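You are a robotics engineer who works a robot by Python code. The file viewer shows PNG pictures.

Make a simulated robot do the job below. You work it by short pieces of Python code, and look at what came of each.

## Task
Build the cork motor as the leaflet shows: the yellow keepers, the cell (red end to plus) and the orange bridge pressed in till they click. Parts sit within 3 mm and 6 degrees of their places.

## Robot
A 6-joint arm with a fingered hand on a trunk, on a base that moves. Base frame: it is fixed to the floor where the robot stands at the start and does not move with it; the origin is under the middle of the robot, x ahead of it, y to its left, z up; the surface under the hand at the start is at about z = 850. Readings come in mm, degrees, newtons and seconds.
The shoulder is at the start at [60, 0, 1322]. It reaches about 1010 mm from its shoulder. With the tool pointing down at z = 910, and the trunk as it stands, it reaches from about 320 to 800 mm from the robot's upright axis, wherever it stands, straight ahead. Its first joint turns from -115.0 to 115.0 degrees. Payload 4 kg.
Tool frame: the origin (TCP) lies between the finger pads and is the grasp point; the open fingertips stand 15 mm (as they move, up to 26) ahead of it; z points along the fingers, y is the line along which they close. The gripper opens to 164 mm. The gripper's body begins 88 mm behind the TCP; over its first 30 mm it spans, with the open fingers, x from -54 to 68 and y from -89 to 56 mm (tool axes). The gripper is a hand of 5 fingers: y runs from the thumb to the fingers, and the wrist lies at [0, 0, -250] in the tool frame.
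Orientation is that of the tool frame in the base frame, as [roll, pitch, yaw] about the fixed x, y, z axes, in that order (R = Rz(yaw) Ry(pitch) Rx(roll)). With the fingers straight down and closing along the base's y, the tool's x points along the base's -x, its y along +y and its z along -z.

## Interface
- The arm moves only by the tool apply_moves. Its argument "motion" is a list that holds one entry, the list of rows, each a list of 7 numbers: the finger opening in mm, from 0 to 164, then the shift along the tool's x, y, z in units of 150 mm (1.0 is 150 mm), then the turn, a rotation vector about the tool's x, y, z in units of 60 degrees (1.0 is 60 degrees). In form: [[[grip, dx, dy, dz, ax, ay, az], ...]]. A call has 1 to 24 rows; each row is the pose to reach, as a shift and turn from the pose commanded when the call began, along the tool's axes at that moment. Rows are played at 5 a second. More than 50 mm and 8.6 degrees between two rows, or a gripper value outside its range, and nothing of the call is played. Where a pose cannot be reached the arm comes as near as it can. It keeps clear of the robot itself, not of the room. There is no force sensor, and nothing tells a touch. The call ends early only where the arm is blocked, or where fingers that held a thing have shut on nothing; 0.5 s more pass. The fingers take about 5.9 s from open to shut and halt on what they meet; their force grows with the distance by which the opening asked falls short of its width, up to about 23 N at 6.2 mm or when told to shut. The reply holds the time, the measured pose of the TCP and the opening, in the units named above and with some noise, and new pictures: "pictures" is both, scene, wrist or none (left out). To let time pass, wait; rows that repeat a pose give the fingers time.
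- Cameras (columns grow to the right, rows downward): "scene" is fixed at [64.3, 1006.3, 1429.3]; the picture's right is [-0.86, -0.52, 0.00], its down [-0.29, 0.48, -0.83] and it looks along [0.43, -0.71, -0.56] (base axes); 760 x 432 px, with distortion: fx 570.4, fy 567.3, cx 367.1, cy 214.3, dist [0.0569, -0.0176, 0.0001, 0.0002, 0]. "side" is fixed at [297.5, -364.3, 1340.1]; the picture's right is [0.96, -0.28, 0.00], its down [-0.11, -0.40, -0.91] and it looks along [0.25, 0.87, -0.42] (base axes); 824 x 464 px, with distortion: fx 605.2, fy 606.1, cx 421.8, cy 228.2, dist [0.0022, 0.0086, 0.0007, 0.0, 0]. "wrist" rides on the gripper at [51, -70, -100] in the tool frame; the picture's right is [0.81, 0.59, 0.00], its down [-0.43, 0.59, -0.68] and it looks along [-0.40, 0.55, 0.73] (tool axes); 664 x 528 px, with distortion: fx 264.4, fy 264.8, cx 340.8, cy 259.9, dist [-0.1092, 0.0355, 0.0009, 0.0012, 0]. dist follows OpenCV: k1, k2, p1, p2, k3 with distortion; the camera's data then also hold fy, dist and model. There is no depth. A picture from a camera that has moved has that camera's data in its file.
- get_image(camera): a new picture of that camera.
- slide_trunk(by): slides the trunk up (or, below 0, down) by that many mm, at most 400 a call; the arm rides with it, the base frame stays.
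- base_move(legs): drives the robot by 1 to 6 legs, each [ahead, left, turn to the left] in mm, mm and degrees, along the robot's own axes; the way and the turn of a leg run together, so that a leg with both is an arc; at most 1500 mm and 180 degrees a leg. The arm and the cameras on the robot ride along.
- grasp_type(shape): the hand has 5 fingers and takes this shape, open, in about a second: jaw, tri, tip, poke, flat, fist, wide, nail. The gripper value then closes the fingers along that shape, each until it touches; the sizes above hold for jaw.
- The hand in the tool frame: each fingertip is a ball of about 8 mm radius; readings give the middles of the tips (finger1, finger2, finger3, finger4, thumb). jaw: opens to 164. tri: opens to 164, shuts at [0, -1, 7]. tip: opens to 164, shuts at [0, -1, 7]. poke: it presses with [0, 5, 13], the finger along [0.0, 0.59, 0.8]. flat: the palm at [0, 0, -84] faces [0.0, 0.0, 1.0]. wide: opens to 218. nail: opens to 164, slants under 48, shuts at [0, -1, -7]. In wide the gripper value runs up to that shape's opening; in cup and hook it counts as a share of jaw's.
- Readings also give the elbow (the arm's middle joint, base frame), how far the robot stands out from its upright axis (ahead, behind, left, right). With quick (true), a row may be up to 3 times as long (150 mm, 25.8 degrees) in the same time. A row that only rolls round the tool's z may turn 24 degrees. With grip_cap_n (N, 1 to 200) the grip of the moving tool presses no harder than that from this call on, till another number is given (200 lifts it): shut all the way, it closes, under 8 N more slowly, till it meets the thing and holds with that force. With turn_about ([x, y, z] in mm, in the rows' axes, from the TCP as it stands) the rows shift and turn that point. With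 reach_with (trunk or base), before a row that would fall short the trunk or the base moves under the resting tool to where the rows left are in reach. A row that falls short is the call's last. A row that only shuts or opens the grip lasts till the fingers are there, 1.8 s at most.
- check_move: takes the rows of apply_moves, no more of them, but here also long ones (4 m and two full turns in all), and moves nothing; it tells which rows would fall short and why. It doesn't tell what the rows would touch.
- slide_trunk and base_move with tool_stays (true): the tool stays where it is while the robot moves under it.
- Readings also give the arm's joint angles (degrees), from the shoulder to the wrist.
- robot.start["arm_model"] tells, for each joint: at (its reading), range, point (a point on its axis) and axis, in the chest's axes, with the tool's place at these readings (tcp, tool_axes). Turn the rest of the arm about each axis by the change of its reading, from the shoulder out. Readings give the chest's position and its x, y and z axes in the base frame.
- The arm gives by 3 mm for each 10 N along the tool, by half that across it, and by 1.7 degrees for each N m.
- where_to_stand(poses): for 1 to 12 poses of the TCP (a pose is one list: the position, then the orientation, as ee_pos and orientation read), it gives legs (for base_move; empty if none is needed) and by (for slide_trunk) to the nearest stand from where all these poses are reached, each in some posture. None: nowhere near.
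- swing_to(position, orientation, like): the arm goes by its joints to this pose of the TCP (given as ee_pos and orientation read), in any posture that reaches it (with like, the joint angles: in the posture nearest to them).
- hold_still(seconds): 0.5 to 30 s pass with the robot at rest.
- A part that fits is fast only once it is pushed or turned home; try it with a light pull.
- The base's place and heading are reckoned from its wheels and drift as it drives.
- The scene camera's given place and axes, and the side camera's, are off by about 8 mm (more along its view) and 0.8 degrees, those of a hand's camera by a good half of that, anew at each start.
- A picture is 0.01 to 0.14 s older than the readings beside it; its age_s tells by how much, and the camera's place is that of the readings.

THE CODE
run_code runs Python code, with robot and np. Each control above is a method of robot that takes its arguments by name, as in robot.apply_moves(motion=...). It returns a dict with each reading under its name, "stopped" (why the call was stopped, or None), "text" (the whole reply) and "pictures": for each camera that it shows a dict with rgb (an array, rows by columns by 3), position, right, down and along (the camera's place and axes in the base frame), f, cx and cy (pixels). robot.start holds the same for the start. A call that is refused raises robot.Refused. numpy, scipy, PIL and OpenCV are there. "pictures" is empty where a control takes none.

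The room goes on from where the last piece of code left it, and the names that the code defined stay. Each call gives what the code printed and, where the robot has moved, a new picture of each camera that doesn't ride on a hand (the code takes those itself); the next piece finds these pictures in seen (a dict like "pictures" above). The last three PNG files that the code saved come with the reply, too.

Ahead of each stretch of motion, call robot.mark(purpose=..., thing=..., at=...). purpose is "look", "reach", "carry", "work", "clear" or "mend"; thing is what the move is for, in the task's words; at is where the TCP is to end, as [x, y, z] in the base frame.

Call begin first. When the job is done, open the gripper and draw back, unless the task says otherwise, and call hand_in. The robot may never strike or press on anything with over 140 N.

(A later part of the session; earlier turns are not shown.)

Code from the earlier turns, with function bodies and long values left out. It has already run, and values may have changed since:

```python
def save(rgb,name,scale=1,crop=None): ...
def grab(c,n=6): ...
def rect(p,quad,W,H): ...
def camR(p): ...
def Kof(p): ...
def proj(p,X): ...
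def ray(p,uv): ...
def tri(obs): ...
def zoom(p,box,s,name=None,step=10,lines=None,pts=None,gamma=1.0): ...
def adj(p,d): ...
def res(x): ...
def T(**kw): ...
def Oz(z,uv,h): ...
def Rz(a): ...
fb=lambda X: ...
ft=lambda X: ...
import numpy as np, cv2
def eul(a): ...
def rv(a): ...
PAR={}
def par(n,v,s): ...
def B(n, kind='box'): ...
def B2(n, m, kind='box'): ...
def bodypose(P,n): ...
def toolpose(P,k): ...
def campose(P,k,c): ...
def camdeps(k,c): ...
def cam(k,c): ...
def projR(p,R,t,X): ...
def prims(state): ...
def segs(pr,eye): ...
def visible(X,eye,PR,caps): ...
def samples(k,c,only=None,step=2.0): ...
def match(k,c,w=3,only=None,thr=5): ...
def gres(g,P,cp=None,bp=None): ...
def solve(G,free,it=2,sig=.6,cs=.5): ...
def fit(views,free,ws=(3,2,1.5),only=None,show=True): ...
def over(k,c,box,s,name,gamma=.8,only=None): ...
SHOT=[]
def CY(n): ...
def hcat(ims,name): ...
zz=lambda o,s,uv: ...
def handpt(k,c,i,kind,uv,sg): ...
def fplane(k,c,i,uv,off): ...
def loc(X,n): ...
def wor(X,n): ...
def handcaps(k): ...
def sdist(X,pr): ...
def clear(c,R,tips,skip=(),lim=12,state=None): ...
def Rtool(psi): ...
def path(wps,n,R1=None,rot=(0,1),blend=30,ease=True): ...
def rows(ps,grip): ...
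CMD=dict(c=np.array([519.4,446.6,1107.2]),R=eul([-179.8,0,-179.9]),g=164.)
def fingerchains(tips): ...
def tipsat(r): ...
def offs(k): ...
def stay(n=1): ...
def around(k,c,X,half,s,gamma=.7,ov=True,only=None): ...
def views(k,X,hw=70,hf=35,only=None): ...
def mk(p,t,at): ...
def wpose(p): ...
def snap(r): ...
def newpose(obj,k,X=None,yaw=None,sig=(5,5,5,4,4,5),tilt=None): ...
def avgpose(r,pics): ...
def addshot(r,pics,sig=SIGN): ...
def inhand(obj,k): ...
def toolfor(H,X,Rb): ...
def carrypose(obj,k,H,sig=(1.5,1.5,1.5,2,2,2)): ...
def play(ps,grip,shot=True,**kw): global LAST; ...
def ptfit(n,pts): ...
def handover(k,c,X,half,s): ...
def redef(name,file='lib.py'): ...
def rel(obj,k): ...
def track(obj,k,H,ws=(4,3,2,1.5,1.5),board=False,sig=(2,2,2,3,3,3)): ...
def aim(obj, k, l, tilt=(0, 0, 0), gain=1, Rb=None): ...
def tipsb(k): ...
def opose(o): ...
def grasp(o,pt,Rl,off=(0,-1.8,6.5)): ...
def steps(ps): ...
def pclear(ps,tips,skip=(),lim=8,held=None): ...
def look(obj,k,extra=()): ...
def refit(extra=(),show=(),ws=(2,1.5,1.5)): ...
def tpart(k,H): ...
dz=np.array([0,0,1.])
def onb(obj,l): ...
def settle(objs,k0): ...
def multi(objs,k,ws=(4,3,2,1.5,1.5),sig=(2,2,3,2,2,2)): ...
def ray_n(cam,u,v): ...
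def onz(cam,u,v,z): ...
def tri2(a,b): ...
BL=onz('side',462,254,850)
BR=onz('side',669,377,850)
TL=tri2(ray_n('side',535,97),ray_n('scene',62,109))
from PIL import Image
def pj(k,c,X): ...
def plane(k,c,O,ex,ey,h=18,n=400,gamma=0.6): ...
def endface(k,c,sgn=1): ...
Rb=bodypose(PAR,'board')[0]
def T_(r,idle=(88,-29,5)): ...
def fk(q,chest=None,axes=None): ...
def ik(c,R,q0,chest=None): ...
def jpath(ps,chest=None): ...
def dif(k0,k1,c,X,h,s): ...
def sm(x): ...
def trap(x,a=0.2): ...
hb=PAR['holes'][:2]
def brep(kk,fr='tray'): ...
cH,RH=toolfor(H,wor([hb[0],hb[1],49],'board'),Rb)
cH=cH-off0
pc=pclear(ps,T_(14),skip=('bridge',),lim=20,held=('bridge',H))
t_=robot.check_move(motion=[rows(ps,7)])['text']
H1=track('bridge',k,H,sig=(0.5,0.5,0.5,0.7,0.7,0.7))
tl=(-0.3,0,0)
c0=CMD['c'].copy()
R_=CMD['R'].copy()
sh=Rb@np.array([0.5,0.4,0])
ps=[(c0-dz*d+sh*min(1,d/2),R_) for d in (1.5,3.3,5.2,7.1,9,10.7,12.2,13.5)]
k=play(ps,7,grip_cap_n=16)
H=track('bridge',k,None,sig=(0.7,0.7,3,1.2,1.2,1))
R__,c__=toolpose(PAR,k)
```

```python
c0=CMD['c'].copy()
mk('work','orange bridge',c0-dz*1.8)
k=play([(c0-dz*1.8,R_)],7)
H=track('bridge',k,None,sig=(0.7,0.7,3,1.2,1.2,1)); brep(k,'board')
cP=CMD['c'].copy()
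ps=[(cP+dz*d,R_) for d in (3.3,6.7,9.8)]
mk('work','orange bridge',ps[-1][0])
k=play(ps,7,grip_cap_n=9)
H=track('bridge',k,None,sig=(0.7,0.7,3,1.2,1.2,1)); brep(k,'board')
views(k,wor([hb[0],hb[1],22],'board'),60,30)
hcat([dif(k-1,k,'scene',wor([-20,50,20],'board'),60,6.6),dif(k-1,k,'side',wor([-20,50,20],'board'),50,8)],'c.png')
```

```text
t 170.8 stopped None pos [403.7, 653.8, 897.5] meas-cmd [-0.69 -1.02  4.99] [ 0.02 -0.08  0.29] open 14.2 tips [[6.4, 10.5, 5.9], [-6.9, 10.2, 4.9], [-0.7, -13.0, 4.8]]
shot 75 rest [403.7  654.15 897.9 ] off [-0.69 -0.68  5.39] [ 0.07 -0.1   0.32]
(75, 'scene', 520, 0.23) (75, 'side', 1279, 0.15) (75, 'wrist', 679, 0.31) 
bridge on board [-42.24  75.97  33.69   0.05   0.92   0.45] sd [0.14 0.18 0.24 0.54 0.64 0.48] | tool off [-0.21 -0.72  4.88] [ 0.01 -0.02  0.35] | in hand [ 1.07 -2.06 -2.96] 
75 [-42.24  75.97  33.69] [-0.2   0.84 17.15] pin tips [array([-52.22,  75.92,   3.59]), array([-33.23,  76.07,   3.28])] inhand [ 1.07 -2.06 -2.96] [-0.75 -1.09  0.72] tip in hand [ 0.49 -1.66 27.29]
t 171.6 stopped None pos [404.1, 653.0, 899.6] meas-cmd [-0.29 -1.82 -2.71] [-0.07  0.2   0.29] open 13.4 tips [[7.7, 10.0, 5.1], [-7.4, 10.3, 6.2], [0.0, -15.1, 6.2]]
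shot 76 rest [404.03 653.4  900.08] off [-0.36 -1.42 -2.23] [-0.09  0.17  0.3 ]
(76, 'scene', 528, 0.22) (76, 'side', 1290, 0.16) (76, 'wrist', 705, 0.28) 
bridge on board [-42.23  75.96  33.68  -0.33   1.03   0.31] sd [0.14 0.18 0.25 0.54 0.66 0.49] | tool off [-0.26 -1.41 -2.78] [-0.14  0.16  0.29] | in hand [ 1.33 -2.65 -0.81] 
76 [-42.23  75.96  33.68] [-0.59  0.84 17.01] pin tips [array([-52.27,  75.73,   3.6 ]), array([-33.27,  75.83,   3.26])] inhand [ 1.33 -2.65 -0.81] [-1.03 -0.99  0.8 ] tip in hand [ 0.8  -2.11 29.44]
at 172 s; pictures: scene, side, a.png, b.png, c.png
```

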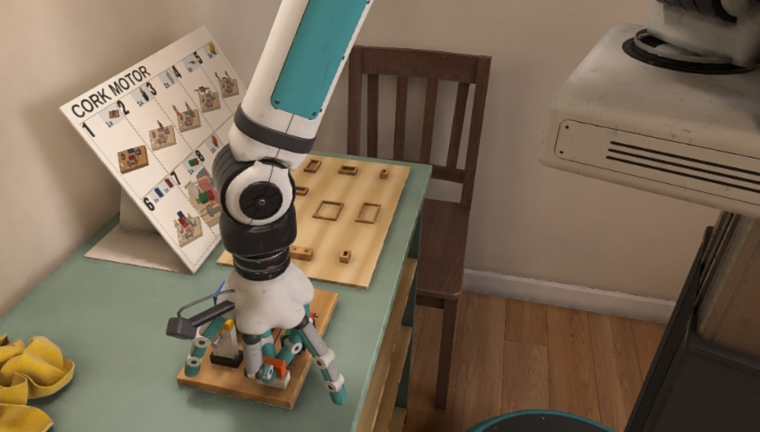

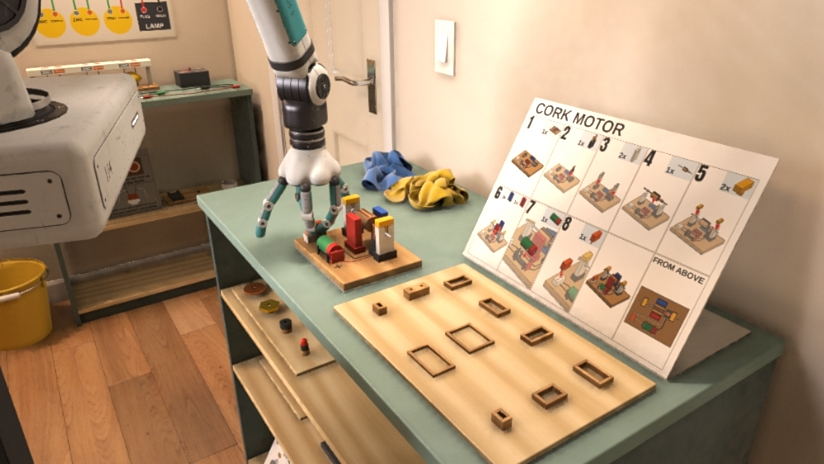

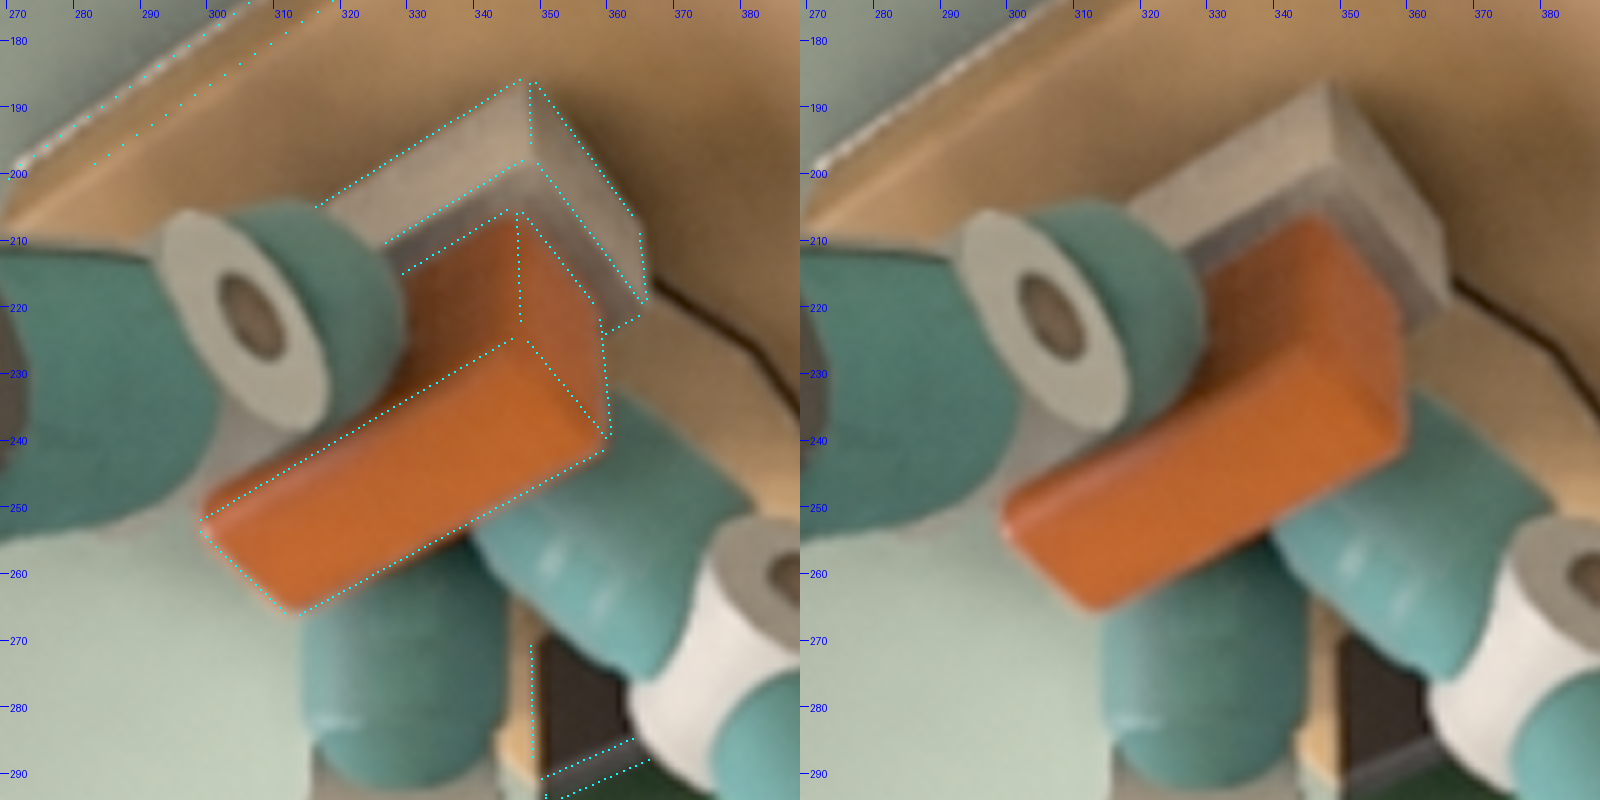

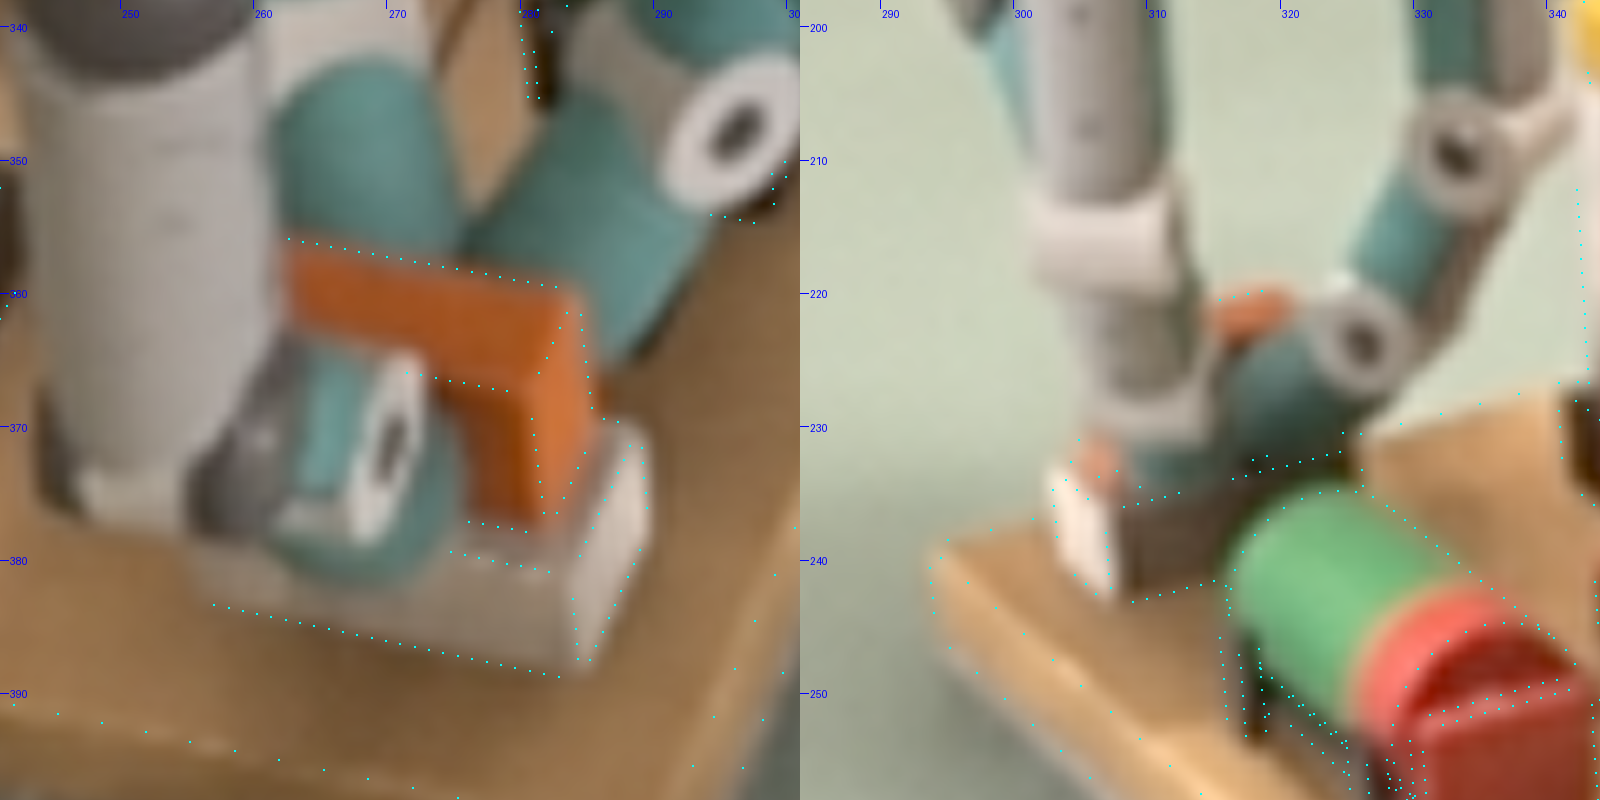

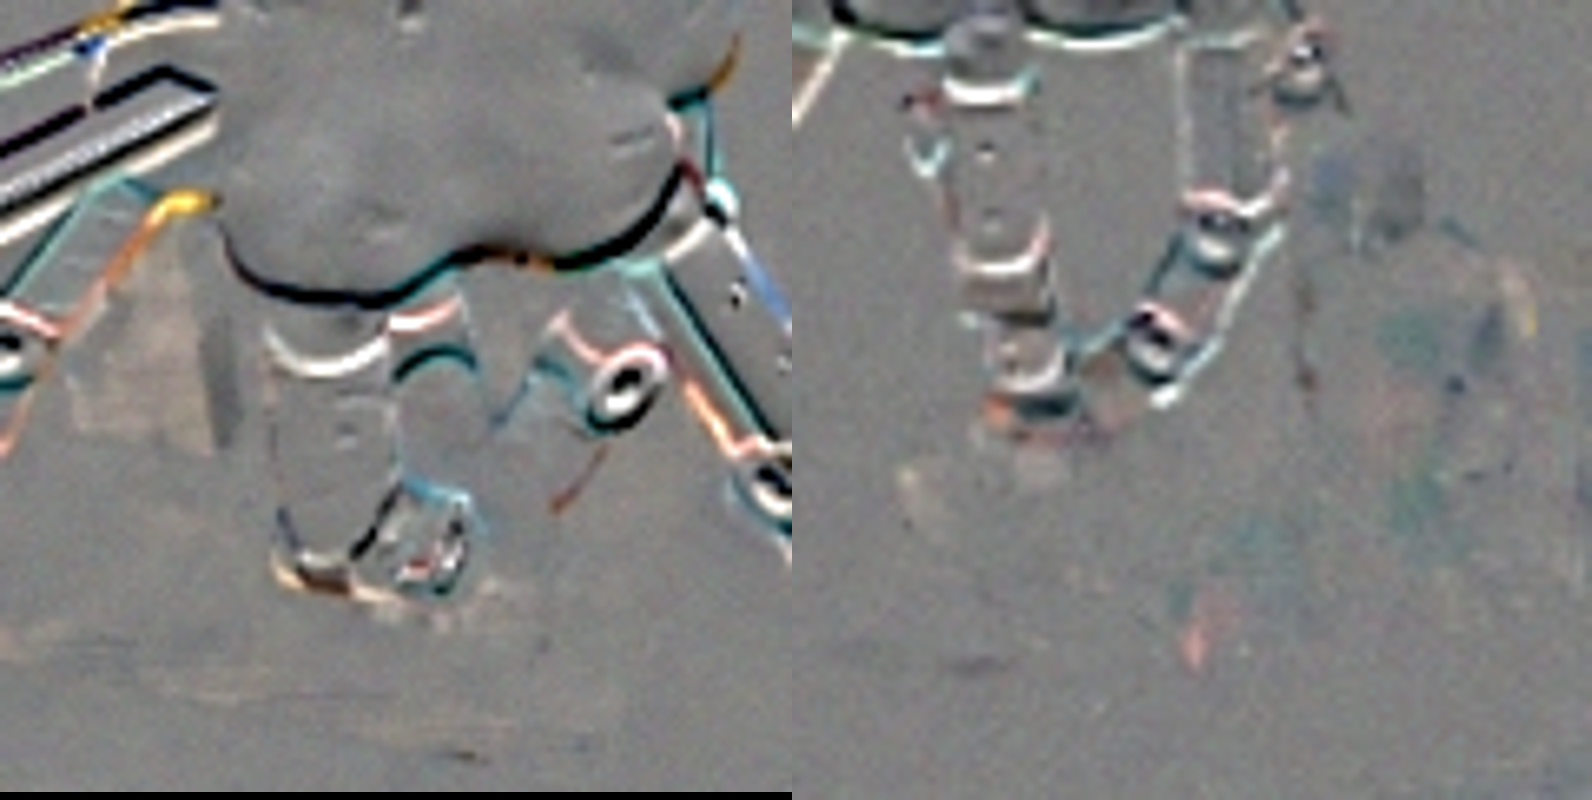

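```python
c0=CMD['c'].copy()
cE=wor([-25,55,205],'board')
mk('clear','orange bridge',cE)
play(stay(1),24,shot=False)
assert LAST['opening']>20
ps=path([c0+dz*85,cE],10,None,blend=[40])
print(steps(ps),pclear(ps,T_(20),lim=12),pclear(ps,T_(20,(111,-36,-9)),lim=12))
t_=robot.check_move(motion=[rows(ps,24)])['text']; assert t_.startswith('every')
k=play(ps,[24,24,24,24,28,34,40,46,52,58])
objs=['brush','p1','p2','rotor','k1','k2','blue','red','cell','bridge']
multi(objs,k,ws=(3,2,1.5,1.5),sig=(1.5,1.5,1.5,2,2,2))
for nm in ('sB','sL','sR','sblue','sred','cwall','holes'): print(nm,PAR[nm][:2])
views(k,wor([0,0,30],'board'),130,85)
Image.fromarray(np.hstack([endface(kk,'scene') for kk in (54,69,k)])).save('c.png')
```

```text
t 173.1 stopped None pos [403.0, 652.2, 901.8] meas-cmd [-1.39 -2.62 -0.51] [-0.07  0.2   0.29] open 23.3 tips [[11.7, 14.5, 5.9], [-12.1, 16.0, 7.1], [0.6, -20.5, 6.3]]
(np.float64(25.6), np.float64(0.0)) [((1, 'bridge', 0), (3.0, 0)), ((2, 'bridge', 0), (3.2, 0)), ((4, 'bridge', 0), (4.3, 0)), ((1, 'red', 0), (10.2, 0)), ((1, 'board', 6), (10.4, 0)), ((2, 'board', 6), (10.5, 0)), ((4, 'board', 6), (11.4, 0))] [((1, 'bridge', 0), (3.0, 0)), ((2, 'bridge', 0), (3.2, 0)), ((4, 'bridge', 0), (4.3, 0)), ((1, 'red', 0), (10.2, 0)), ((1, 'board', 6), (10.4, 0)), ((2, 'board', 6), (10.5, 0)), ((4, 'board', 6), (11.4, 0))]
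t 175.6 stopped None pos [425.0, 640.7, 1071.4] meas-cmd [-1.94 -0.44 -0.31] [-0.07  0.2   0.29] open 56.1 tips [[22.5, 29.3, 6.5], [-20.3, 28.9, 6.9], [0.1, -36.6, 7.2]]
shot 77 rest [ 425.21  641.01 1071.44] off [-1.74 -0.13 -0.27] [-0.05  0.22  0.34]
brush [ 25.01 -39.64   0.14   0.45   0.65  -2.  ]
p1 [26.03 60.15  0.24  0.08 -0.19 -0.9 ]
p2 [ 26.31 -59.94   0.65   0.79  -0.59  -0.27]
rotor [26.49  0.92 48.19  0.21  0.31 -0.09]
k1 [25.74 59.89 73.53 -0.06  0.35 -0.34]
k2 [ 25.66 -60.91  73.54  -0.18  -0.03   0.22]
blue [51.62 -0.81 -0.38  0.09  0.78 -0.04]
red [-0.26  0.02  0.11  0.02 -1.1  -0.57]
cell [-48.74   0.42  16.68  -0.23 -14.43   0.28]
bridge [-42.3   76.29  33.71  -1.42   0.64   0.36]
tool off [-1.24 -0.38 -0.36]
sB [ 25.47 -39.33]
sL [25.68 59.83]
sR [ 25.53 -60.12]
sblue [52.55 -0.37]
sred [-1.63 -0.24]
cwall [-48.7   -0.03]
holes [-42.59  75.96]
at 176 s; pictures: scene, side, a.png, b.png, c.png
```

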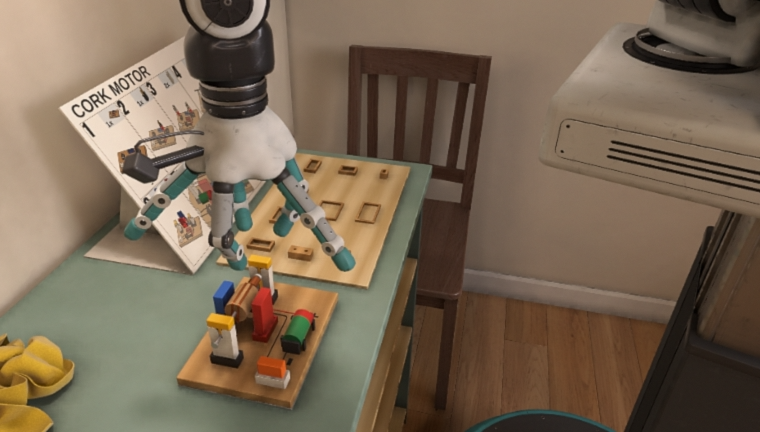

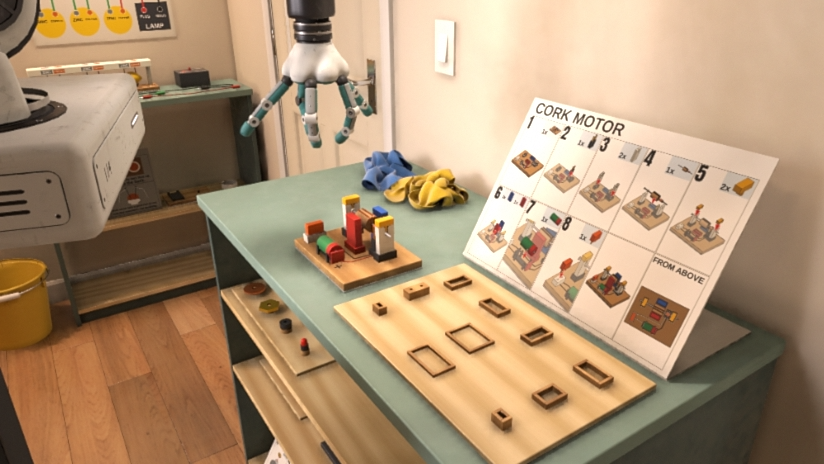

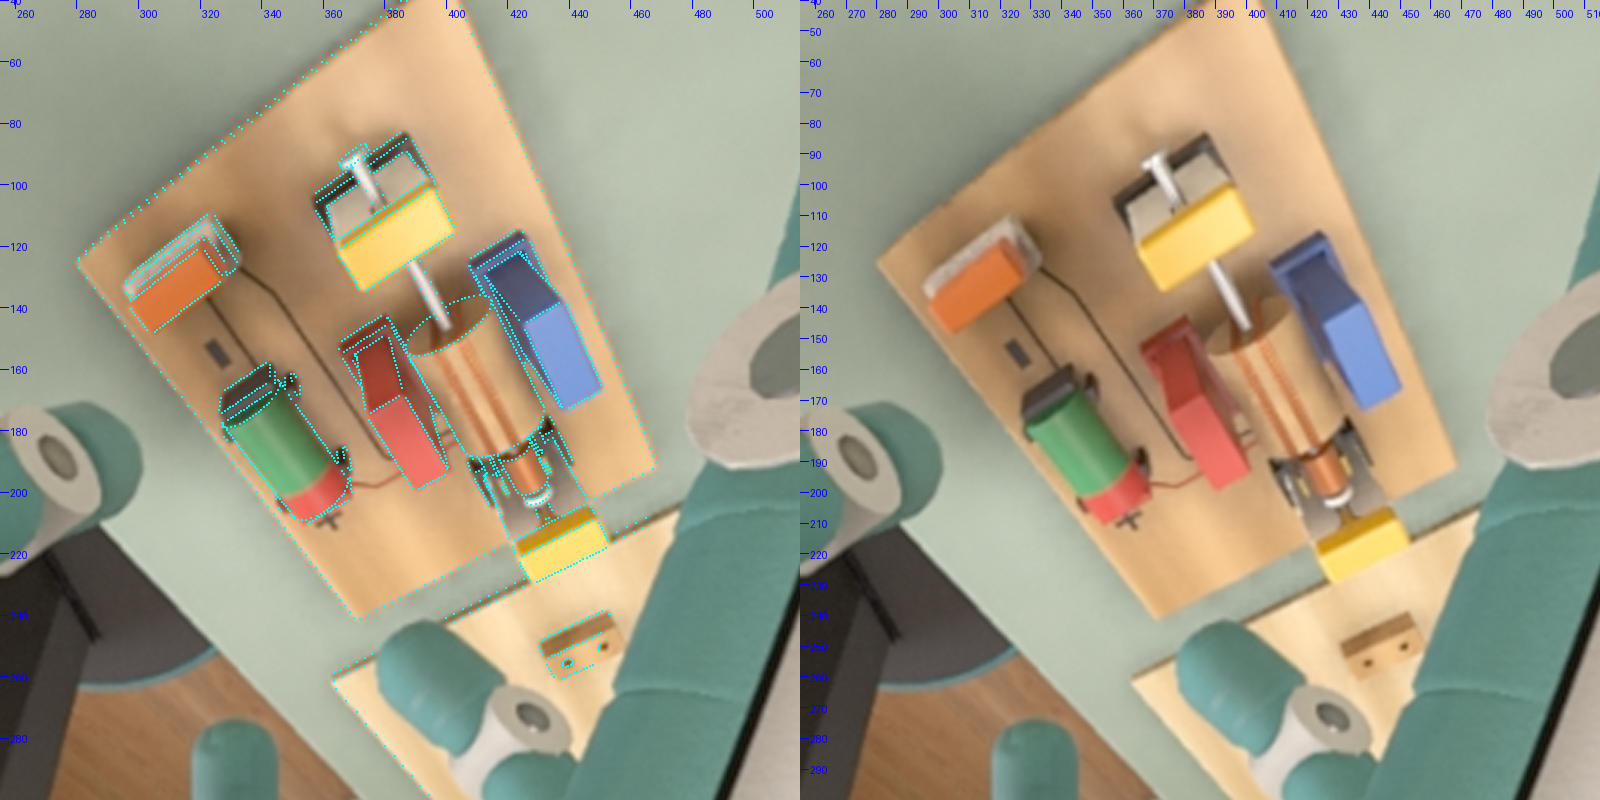

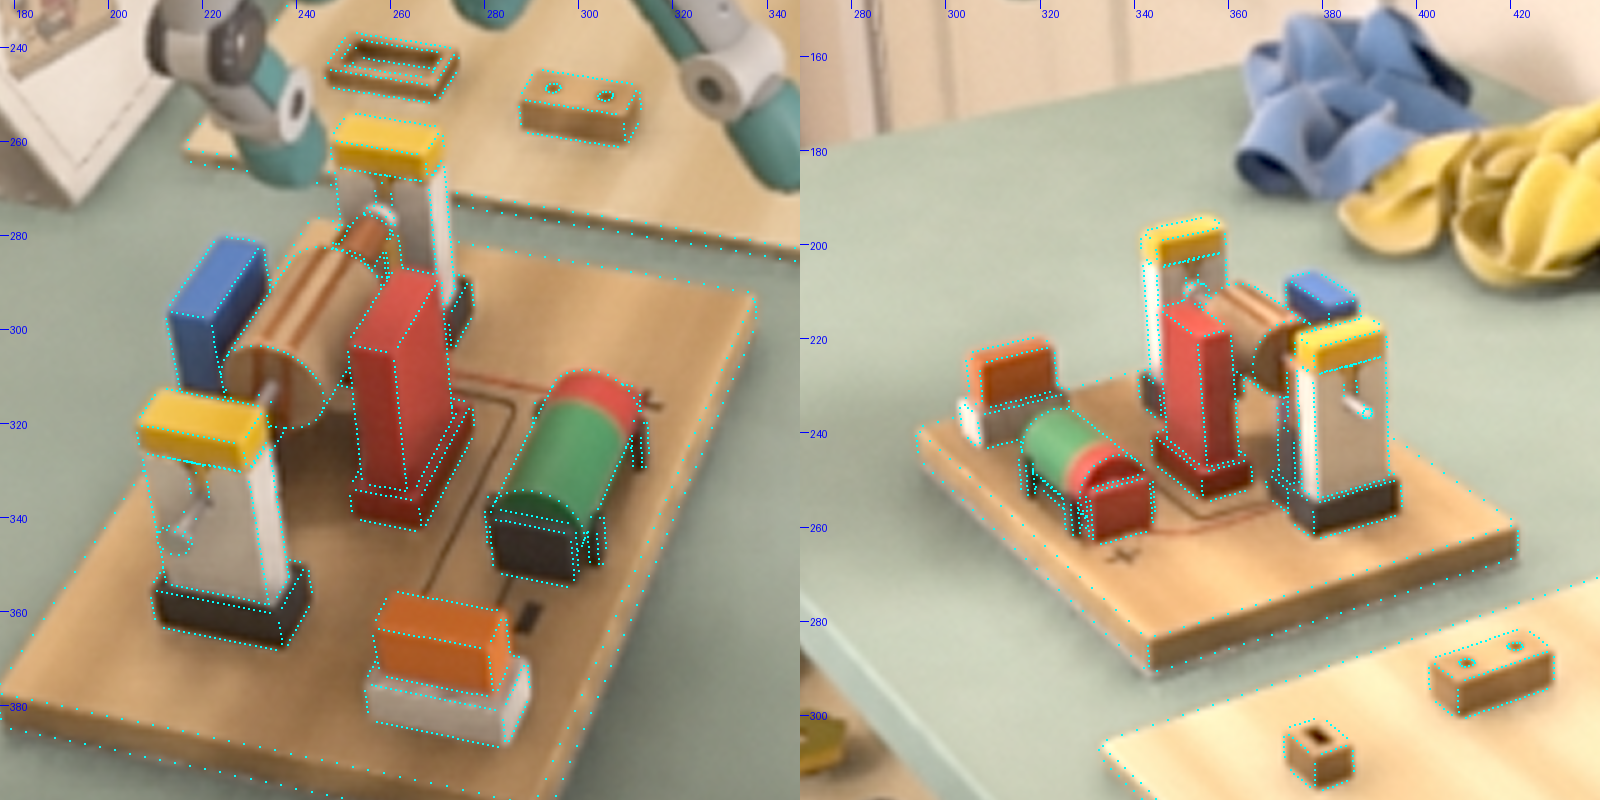

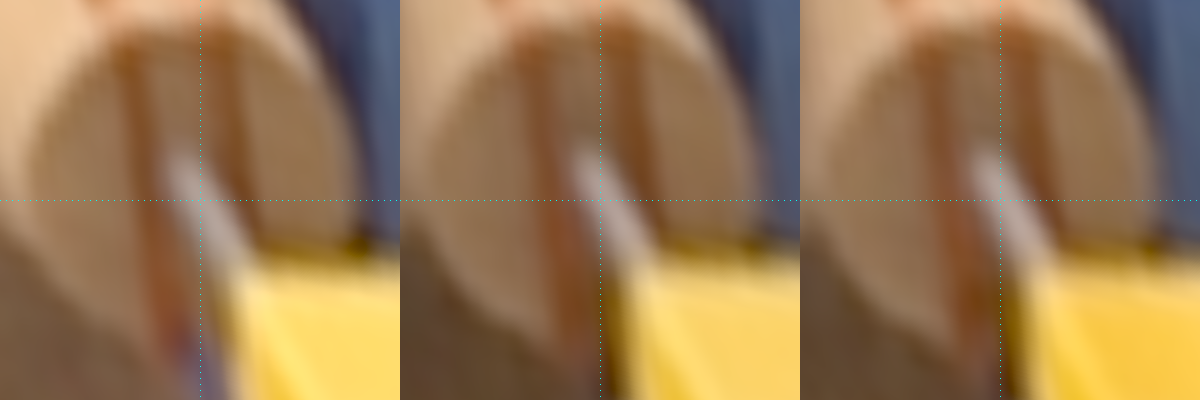

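```python
ex=(BR-BL)/np.linalg.norm(BR-BL); ey=TL-BL; ey=ey-ex*(ey@ex); Hh_=np.linalg.norm(ey); ey/=Hh_; W_=np.linalg.norm(BR-BL)
print(W_,Hh_)
def lf(kk,c,fx,fy,h=50): return plane(kk,c,BL+ex*W_*fx+ey*Hh_*fy,ex,ey,h=h,n=530,gamma=0.9)
r1=np.hstack([lf(54,'wrist',0.9,0.22),lf(54,'wrist',0.7,0.22),lf(55,'wrist',0.9,0.22)])
r2=np.hstack([lf(48,'wrist',0.7,0.22),lf(48,'wrist',0.7,0.7),lf(54,'wrist',0.9,0.7)])
Image.fromarray(np.vstack([r1,r2])).save('a.png')
Image.fromarray(plane(k,'wrist',wor([0,0,35],'board'),-Rb[:,1],Rb[:,0],h=120,n=700,gamma=0.9)).save('b.png')
```

```text
419.7002671901766 310.867750090719
at 176 s; pictures: a.png, b.png
```

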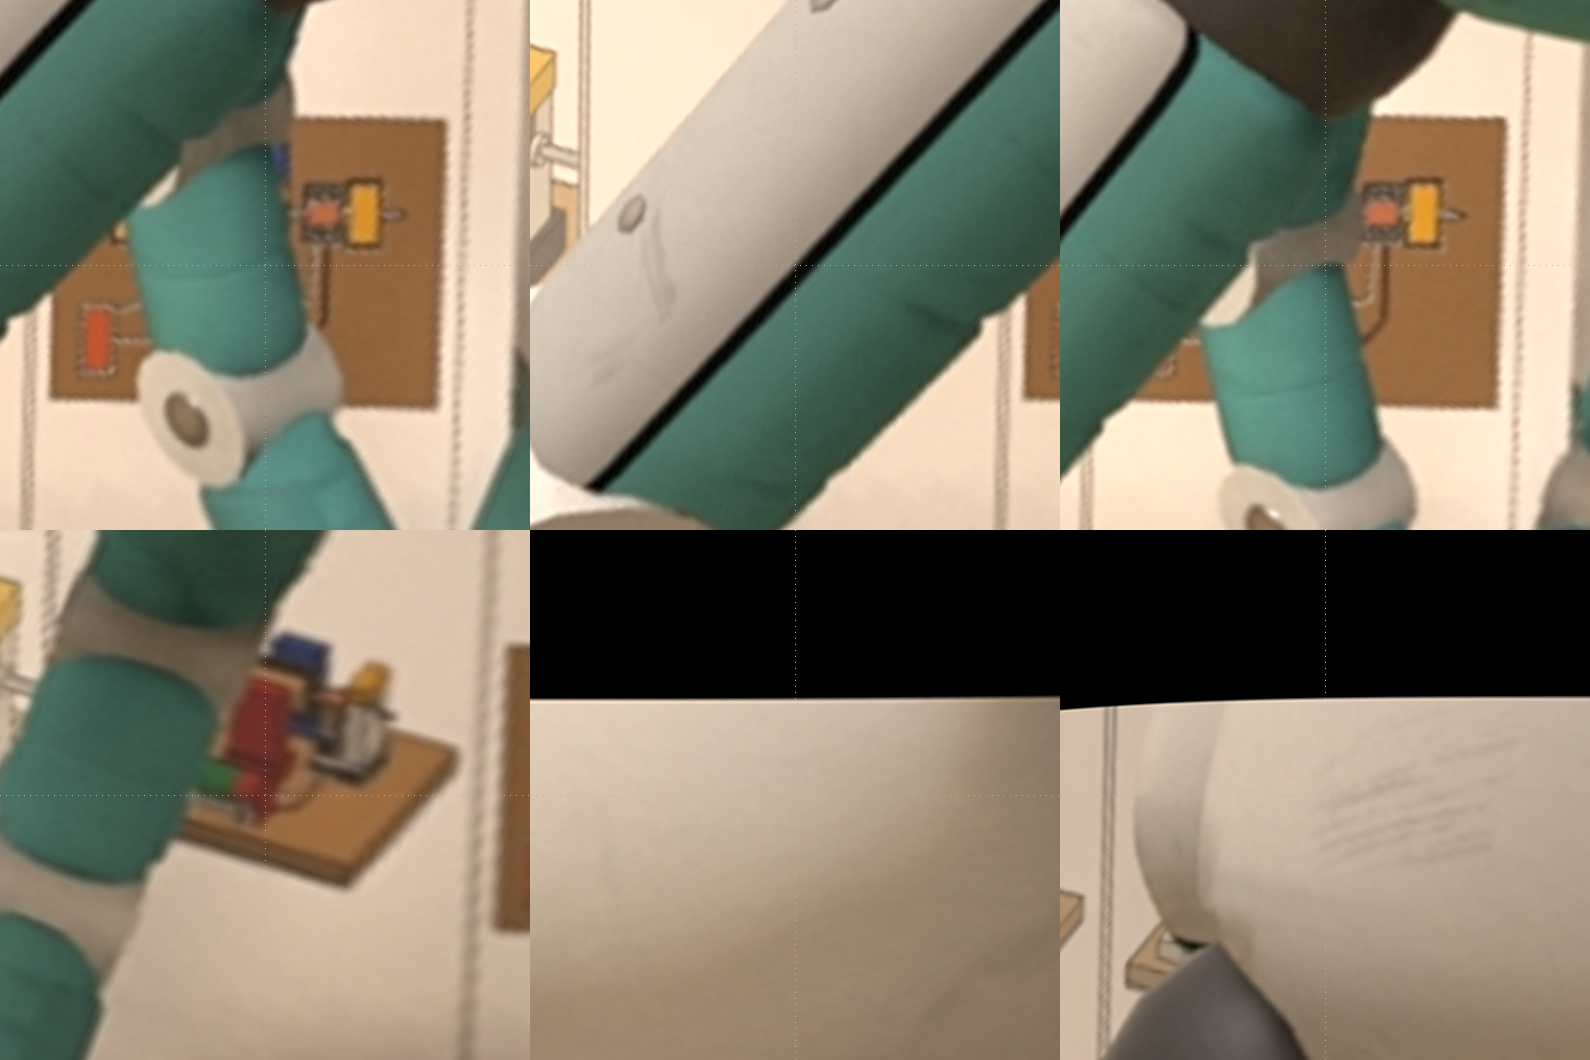

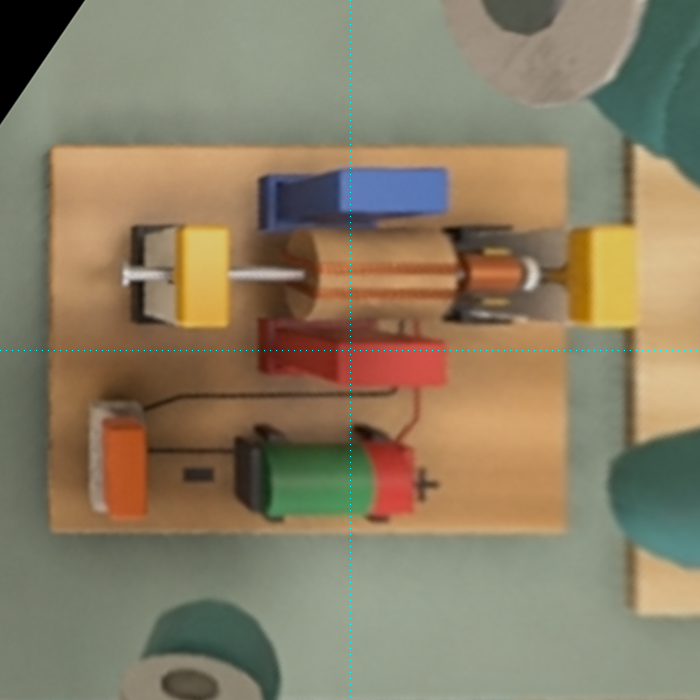

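Request:
hand_in()

```text
Handed in.
```

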